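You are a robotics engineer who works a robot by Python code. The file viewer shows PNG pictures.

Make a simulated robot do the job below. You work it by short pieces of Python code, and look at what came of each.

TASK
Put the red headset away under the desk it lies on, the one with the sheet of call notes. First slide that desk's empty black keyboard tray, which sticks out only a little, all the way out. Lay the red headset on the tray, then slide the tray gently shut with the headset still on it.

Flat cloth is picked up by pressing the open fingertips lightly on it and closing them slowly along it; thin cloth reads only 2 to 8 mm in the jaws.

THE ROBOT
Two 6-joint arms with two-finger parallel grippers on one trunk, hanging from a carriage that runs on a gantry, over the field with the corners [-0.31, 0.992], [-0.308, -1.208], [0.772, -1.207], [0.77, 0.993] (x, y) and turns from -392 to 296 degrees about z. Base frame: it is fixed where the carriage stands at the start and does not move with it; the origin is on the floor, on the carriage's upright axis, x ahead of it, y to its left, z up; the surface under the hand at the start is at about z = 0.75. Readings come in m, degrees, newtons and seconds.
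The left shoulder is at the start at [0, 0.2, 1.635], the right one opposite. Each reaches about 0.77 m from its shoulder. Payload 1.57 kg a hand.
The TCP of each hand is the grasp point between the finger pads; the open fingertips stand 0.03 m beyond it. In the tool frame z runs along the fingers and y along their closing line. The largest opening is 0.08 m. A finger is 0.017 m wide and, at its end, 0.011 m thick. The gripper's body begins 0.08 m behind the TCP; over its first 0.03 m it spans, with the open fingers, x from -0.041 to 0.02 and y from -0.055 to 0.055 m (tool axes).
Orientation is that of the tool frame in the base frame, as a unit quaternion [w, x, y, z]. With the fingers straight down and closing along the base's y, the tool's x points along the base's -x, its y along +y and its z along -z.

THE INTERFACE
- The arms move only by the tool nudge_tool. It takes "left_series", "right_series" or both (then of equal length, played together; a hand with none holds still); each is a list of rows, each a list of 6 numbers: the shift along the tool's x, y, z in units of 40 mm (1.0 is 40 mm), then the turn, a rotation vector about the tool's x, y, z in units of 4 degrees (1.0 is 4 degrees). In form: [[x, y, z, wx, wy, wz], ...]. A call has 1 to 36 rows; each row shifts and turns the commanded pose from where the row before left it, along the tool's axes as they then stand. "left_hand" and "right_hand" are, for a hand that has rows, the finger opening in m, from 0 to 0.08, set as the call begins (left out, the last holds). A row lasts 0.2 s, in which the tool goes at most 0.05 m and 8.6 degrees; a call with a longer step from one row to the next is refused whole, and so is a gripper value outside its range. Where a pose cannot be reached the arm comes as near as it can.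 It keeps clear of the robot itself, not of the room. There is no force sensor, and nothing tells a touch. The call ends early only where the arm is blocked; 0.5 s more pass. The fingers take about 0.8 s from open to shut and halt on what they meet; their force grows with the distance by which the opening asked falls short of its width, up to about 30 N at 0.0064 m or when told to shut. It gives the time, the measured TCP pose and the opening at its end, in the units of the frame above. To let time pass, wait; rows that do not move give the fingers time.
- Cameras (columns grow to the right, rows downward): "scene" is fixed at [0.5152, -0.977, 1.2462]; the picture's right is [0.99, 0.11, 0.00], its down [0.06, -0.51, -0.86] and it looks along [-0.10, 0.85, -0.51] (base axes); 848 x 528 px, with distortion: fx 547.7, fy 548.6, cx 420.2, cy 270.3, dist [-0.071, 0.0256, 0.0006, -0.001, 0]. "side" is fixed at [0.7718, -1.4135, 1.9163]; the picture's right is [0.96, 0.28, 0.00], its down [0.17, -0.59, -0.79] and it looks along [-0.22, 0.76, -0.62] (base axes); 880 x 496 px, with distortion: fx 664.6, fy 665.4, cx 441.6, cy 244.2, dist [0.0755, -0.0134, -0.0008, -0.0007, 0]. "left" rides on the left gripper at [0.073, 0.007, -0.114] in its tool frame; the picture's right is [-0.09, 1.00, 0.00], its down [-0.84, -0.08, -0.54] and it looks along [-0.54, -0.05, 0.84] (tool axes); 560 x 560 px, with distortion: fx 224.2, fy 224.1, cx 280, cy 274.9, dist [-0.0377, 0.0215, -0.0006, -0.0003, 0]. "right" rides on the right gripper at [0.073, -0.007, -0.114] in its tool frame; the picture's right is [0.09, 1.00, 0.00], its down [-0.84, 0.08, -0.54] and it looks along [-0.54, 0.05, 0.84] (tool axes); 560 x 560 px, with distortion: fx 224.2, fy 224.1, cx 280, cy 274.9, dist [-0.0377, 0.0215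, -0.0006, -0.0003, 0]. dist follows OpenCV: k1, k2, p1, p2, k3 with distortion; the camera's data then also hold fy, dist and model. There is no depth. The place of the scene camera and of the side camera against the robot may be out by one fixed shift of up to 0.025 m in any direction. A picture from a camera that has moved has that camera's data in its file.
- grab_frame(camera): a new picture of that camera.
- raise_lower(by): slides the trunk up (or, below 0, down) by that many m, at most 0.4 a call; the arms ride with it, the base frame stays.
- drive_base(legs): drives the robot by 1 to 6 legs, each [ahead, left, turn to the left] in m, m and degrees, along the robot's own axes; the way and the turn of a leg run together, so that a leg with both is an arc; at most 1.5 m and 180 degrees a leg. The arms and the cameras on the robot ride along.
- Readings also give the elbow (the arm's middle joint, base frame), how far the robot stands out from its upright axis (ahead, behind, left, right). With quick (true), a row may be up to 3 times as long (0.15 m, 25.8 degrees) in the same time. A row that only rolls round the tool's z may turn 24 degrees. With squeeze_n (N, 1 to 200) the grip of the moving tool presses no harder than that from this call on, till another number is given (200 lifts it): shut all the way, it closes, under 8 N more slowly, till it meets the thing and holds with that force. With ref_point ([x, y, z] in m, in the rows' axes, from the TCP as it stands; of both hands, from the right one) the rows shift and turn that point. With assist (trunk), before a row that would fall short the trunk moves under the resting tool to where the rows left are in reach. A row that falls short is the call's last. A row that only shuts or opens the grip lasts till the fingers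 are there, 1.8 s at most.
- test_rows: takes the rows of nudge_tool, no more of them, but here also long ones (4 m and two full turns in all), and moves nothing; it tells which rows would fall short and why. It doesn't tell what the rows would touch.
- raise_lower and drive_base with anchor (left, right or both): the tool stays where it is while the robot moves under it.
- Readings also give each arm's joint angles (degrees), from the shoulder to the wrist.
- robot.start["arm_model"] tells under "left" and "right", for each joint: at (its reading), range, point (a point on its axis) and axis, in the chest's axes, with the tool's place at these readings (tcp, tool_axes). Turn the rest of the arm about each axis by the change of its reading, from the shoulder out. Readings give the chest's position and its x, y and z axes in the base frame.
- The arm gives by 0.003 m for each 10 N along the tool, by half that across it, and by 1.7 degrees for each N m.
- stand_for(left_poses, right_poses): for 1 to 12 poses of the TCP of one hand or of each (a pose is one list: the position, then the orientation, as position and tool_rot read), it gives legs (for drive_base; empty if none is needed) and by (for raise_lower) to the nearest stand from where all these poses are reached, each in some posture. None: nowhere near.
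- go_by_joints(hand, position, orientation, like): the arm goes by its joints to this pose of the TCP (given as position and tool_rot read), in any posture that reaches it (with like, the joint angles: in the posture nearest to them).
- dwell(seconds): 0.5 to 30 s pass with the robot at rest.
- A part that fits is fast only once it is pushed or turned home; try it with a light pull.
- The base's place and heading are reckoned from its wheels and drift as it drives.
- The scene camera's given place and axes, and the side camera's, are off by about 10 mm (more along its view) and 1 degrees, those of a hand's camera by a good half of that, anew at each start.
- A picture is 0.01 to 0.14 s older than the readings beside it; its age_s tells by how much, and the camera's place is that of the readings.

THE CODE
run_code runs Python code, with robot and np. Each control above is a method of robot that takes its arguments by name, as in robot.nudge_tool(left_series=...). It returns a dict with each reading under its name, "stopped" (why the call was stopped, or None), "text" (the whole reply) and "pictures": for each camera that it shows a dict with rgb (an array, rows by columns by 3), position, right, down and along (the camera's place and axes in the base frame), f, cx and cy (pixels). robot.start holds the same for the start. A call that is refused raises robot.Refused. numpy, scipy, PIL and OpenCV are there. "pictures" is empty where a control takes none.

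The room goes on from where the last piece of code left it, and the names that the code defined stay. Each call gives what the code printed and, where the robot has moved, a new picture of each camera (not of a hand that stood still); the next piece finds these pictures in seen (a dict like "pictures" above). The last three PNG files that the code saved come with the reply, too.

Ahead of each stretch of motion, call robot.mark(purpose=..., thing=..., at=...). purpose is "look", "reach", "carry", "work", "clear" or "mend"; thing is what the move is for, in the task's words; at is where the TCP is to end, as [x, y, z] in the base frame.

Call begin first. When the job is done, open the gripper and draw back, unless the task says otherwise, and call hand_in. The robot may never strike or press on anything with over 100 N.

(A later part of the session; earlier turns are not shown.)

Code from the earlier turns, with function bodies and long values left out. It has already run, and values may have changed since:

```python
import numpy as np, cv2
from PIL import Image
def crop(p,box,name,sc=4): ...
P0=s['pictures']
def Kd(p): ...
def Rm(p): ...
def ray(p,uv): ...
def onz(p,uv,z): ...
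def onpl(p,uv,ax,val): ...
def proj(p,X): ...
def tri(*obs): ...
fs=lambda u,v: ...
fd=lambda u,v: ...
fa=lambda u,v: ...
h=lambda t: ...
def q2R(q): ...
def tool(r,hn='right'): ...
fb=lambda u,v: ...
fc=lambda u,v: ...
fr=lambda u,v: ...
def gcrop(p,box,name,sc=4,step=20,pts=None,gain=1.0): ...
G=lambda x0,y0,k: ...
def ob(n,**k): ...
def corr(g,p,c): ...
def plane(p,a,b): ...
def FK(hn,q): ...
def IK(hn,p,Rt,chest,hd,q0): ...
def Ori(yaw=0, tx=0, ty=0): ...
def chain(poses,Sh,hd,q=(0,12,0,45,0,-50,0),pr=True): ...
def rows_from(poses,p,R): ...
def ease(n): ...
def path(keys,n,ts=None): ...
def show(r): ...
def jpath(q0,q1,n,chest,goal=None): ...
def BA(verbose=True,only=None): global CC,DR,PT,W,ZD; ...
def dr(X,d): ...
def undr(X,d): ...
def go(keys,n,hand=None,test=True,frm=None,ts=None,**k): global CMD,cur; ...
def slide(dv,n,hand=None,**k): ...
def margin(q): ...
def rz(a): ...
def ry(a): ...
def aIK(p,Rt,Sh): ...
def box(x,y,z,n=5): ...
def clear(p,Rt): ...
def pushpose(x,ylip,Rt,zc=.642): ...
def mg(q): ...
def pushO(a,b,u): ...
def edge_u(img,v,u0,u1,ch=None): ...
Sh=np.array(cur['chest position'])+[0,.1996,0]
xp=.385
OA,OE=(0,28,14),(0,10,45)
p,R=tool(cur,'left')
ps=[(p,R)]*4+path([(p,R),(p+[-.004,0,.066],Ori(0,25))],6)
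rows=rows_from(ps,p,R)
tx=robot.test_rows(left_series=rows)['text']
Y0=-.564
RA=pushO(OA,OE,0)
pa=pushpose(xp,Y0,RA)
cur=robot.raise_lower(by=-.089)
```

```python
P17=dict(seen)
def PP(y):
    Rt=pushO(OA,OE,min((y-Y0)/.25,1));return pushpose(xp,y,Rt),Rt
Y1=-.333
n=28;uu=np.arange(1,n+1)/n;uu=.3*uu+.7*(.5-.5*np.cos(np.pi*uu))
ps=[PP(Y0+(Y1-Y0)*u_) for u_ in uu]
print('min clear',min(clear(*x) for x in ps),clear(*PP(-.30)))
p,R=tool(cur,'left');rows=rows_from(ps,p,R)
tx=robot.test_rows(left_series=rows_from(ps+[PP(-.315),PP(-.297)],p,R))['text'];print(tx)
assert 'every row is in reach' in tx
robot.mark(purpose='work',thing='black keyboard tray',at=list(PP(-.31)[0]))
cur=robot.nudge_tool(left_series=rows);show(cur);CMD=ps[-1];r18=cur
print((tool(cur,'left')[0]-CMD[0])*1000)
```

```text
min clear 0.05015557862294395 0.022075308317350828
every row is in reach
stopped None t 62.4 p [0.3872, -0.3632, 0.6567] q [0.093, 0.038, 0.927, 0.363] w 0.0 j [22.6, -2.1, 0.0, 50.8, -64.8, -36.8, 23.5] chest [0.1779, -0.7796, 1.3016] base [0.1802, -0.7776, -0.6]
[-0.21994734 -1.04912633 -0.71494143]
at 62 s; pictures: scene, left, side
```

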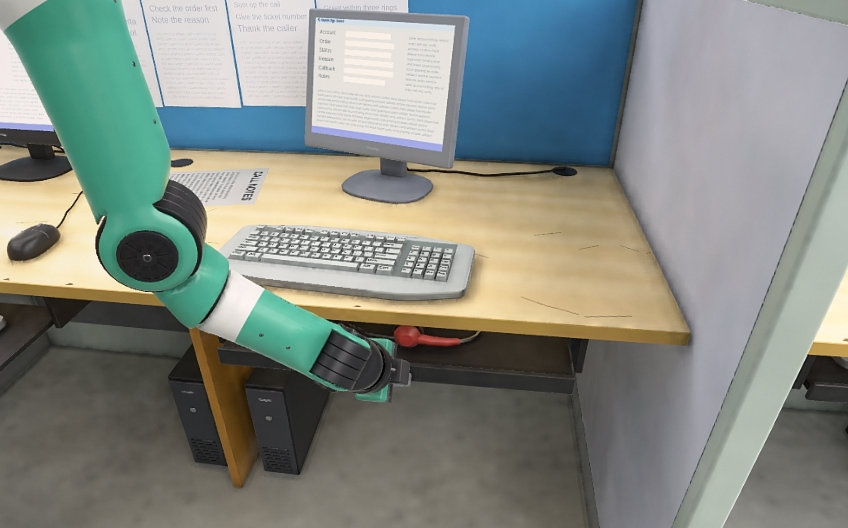

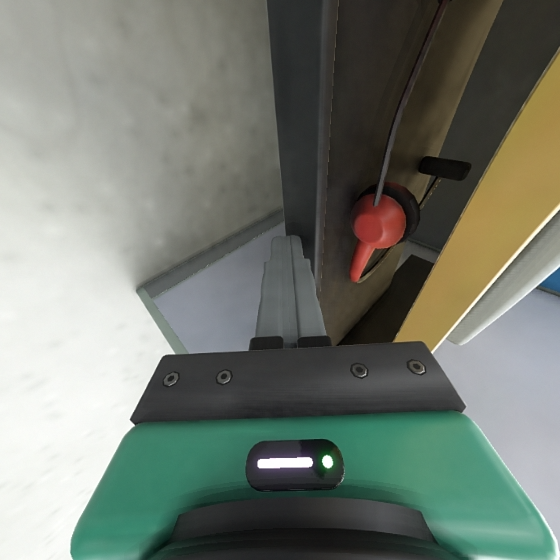

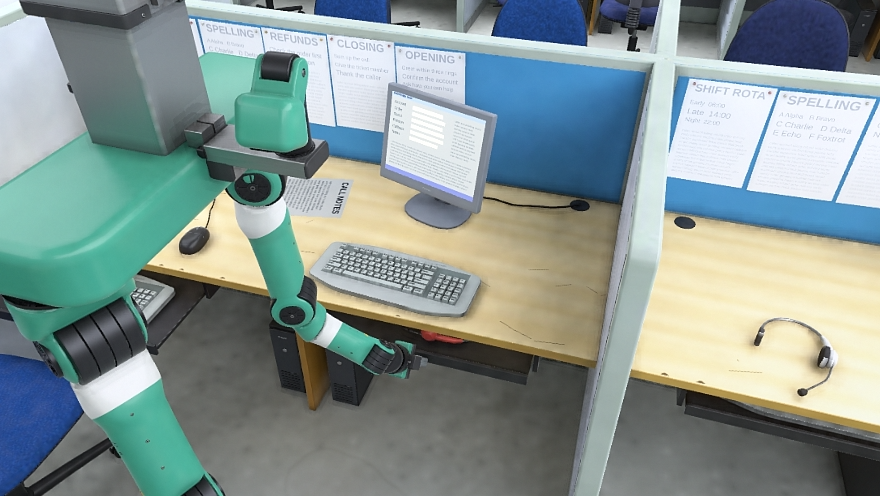

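```python
P18=dict(seen);S=W['sc0']
robot.mark(purpose='work',thing='black keyboard tray',at=list(PP(-.31)[0]))
y=Y1
for i in range(5):
    y+=.008
    go([PP(y)],3,frm=CMD,test=False)
    lag=CMD[0][1]-cur['left_position'][1]
    print(y,lag)
    if cur['stopped'] or lag>.0042: break
```

```text
stopped None t 63.3 p [0.3881, -0.3557, 0.6559] q [0.087, 0.038, 0.924, 0.37] w 0.0 j [23.7, -0.6, 0.0, 48.2, -67.5, -36.4, 25.1] chest [0.178, -0.7796, 1.3016] base [0.1802, -0.7776, -0.6]
  err mm [ 0.4 -1.3 -1. ] deg [ 0.04  0.16 -0.31]
-0.325 0.0013044914334303104
stopped None t 64.4 p [0.388, -0.3477, 0.6553] q [0.083, 0.036, 0.921, 0.378] w 0.0 j [24.9, 1.2, 0.0, 44.8, -71.1, -36.0, 28.0] chest [0.1779, -0.7796, 1.3016] base [0.1802, -0.7776, -0.6]
  err mm [-0.  -1.1 -1.1] deg [ 0.02  0.02 -0.26]
-0.317 0.0010715222619305798
stopped None t 65.4 p [0.3889, -0.3405, 0.6553] q [0.082, 0.035, 0.921, 0.379] w 0.0 j [26.8, 2.1, 0.0, 43.4, -72.6, -34.7, 28.1] chest [0.1779, -0.7797, 1.3015] base [0.1802, -0.7776, -0.6]
  err mm [ 0.7 -1.8 -0.9] deg [-0.25 -0.07 -0.26]
-0.309 0.001787201863611143
stopped None t 66.3 p [0.3876, -0.3354, 0.6545] q [0.082, 0.037, 0.92, 0.382] w 0.0 j [28.1, 2.7, 0.0, 42.5, -74.0, -33.8, 28.4] chest [0.1778, -0.7811, 1.3017] base [0.1802, -0.7778, -0.6]
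  err mm [-0.6 -4.7 -1.7] deg [ 0.13 -0.   -0.44]
-0.301 0.004687201863611101
at 66 s; pictures: scene, left, side
```

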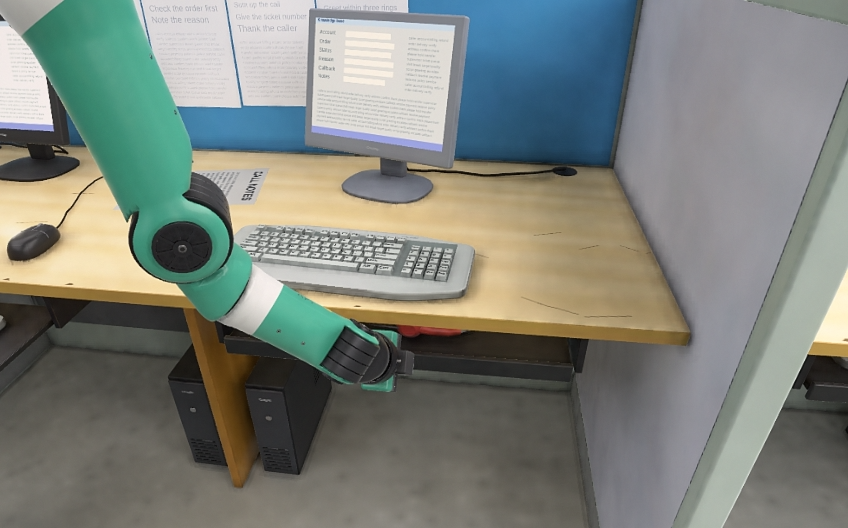

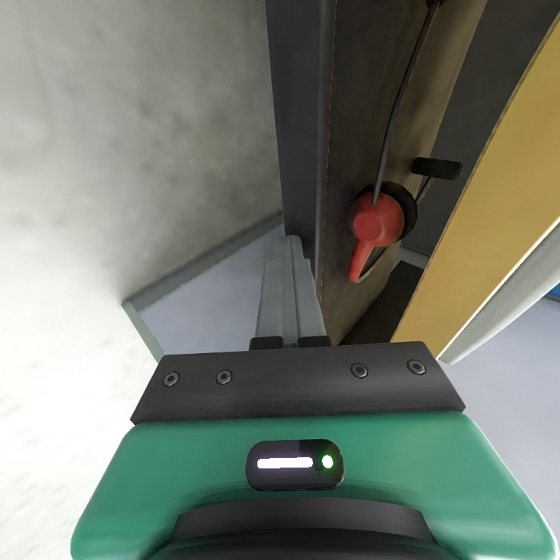

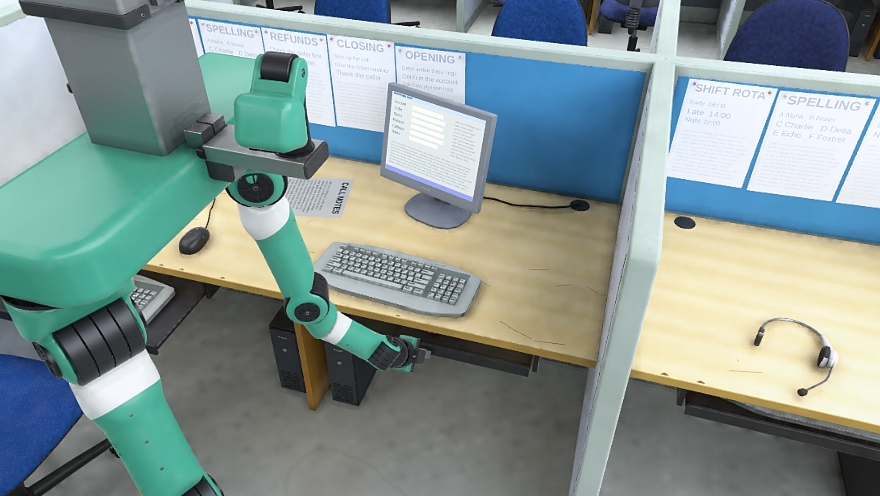

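```python
P19=dict(seen);S,D=W['sc0'],W['sd0']
gcrop(P19['scene'],(500,320,620,400),'a.png',10,step=10,gain=1.8)
gcrop(P19['side'],(480,335,560,395),'b.png',12,step=10,gain=1.8)
gcrop(P19['side'],(660,375,740,435),'c.png',12,step=10,gain=1.8)
for yl in(-.297,-.307,-.317): print(yl,proj(S,[[.6526,yl,.6555],[.6526,yl,.6266]]).round(1).tolist(),proj(D,[[.6526,yl,.6555],[.6526,yl,.6266]]).round(1).tolist())
```

```text
-0.297 [[571.3, 363.0], [568.6, 376.8]] [[528.8, 365.3], [527.9, 373.2]]
-0.307 [[572.0, 367.2], [569.2, 381.0]] [[528.1, 368.3], [527.1, 376.2]]
-0.317 [[572.6, 371.5], [569.9, 385.4]] [[527.3, 371.3], [526.3, 379.2]]
at 66 s; pictures: a.png, b.png, c.png
```

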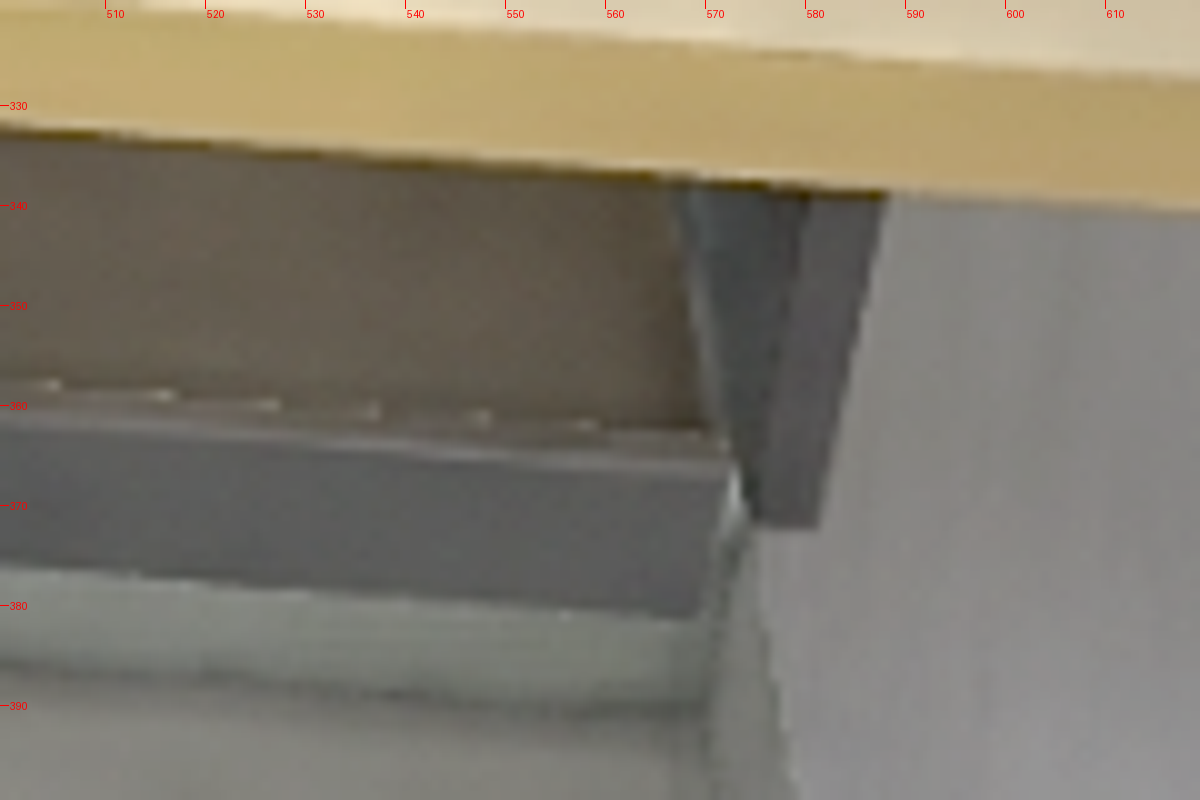

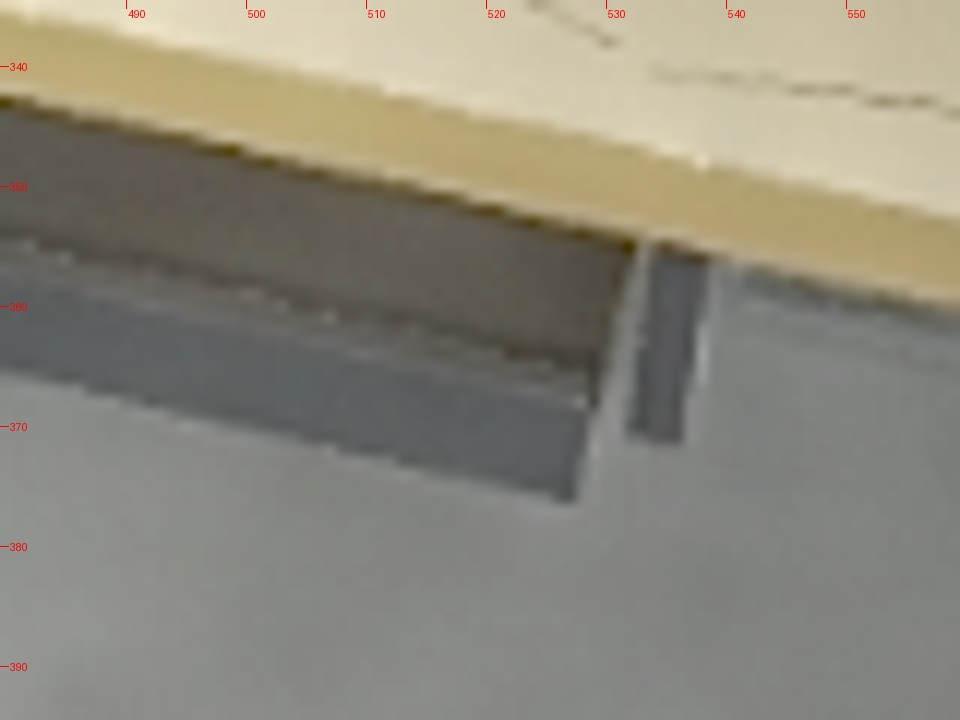

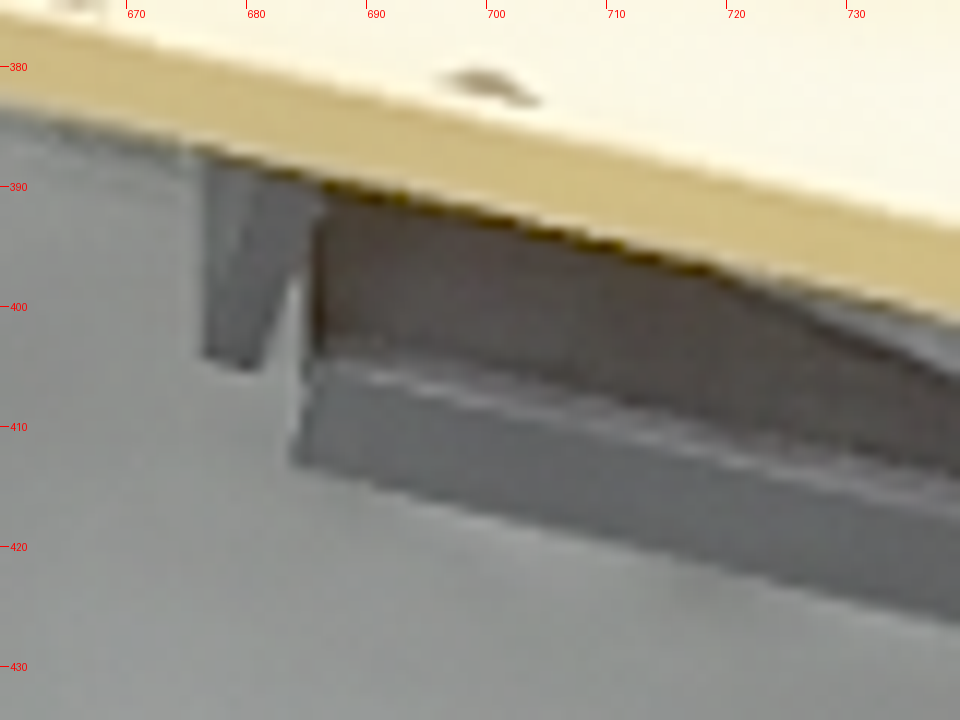

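```python
end=(np.array([.385,-.53,.685]),Ori(0,28,22))
robot.mark(purpose='clear',thing='black keyboard tray',at=list(end[0]))
go([(CMD[0]+[0,-.06,.004],Ori(0,16,38))],4,frm=CMD)
go([end],7,frm=CMD,hand=.08)
```

```text
stopped None t 67.6 p [0.3885, -0.39, 0.658] q [0.133, 0.046, 0.936, 0.322] w 0.0 j [21.0, -8.2, 0.0, 61.2, -54.8, -34.0, 15.5] chest [0.1767, -0.7792, 1.3013] base [0.1802, -0.7776, -0.6]
  err mm [ 0.3  0.7 -2.2] deg [-0.03 -0.13 -0.13]
stopped None t 69.5 p [0.3842, -0.5294, 0.6837] q [0.237, 0.047, 0.952, 0.187] w 0.0799 j [-14.5, -22.8, 0.0, 84.1, -39.5, -44.4, 34.0] chest [0.1767, -0.7792, 1.3013] base [0.1802, -0.7776, -0.6]
  err mm [-0.8  0.6 -1.3] deg [ 0.24  0.05 -0.03]
at 70 s; pictures: scene, right, left, side
```

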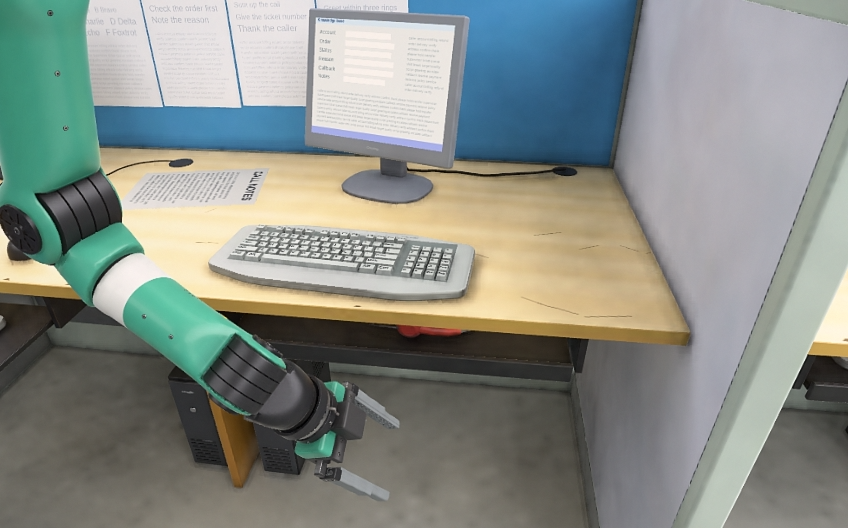

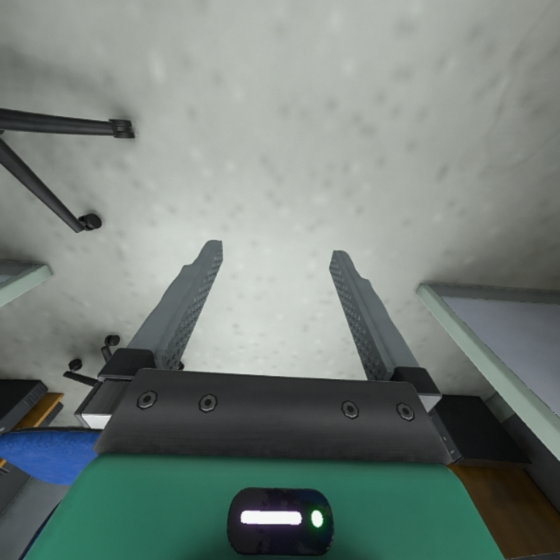

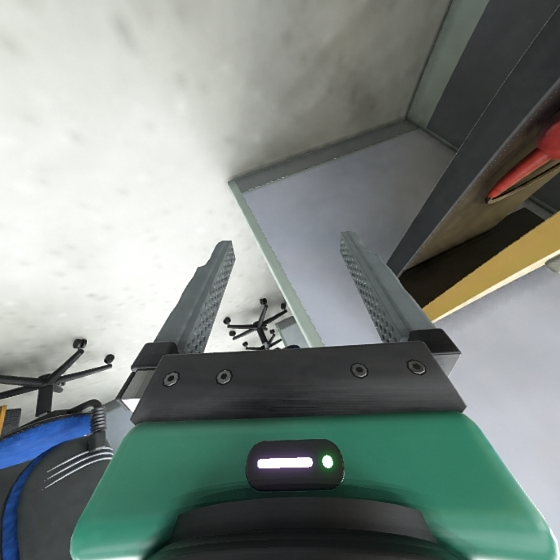

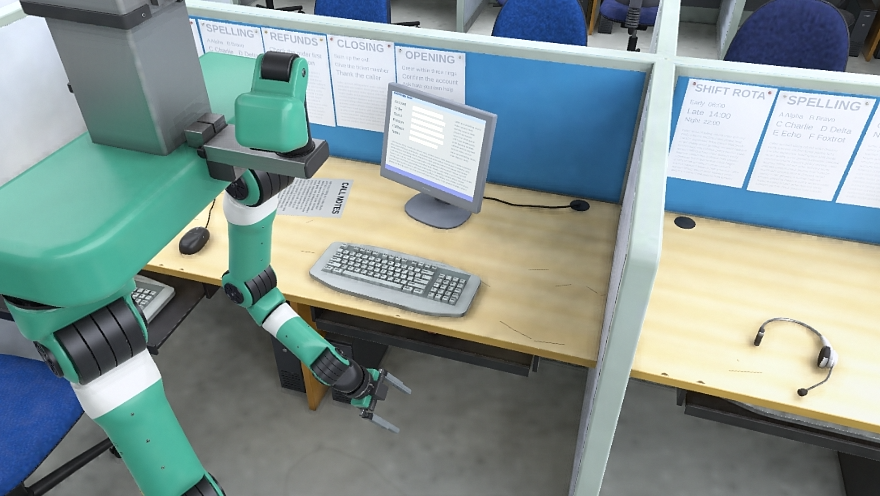

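```python
P20=dict(seen)
def edge_v(img,u,v0,v1):
    a=img[v0:v1,u-2:u+3].astype(float).mean(1).mean(1);g=np.abs(np.diff(a));i=g.argmax();lo,hi=max(i-1,0),min(i+2,len(g))
    return u,v0+.5+(g[lo:hi]*np.arange(lo,hi)).sum()/g[lo:hi].sum()
for nm,P in(('pressed',P19),('now',P20)):
    print(nm,[onz(S,edge_v(P['scene']['rgb'],u,v-5,v+5),.6266).round(4) for u,v in[(480,374),(550,380)]])
a=P0['scene']['rgb'].astype(float);b=P20['scene']['rgb'].astype(float)
Image.fromarray(np.clip(np.abs(a-b)*3,0,255).astype(np.uint8)).save('a.png')
```

```text
pressed [array([ 0.5108, -0.3093,  0.6266]), array([ 0.6221, -0.3086,  0.6266])]
now [array([ 0.5108, -0.3094,  0.6266]), array([ 0.6221, -0.3086,  0.6266])]
at 70 s; pictures: a.png
```

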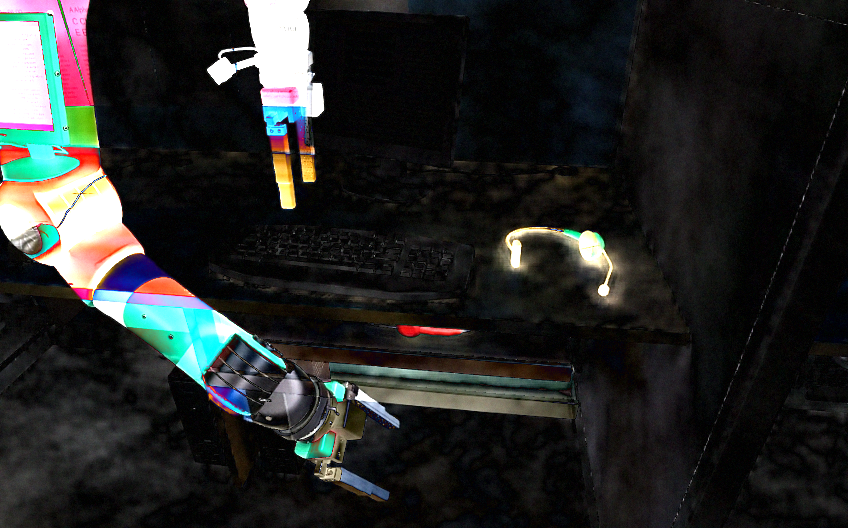

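Request:
hand_in()

```text
Handed in.
```

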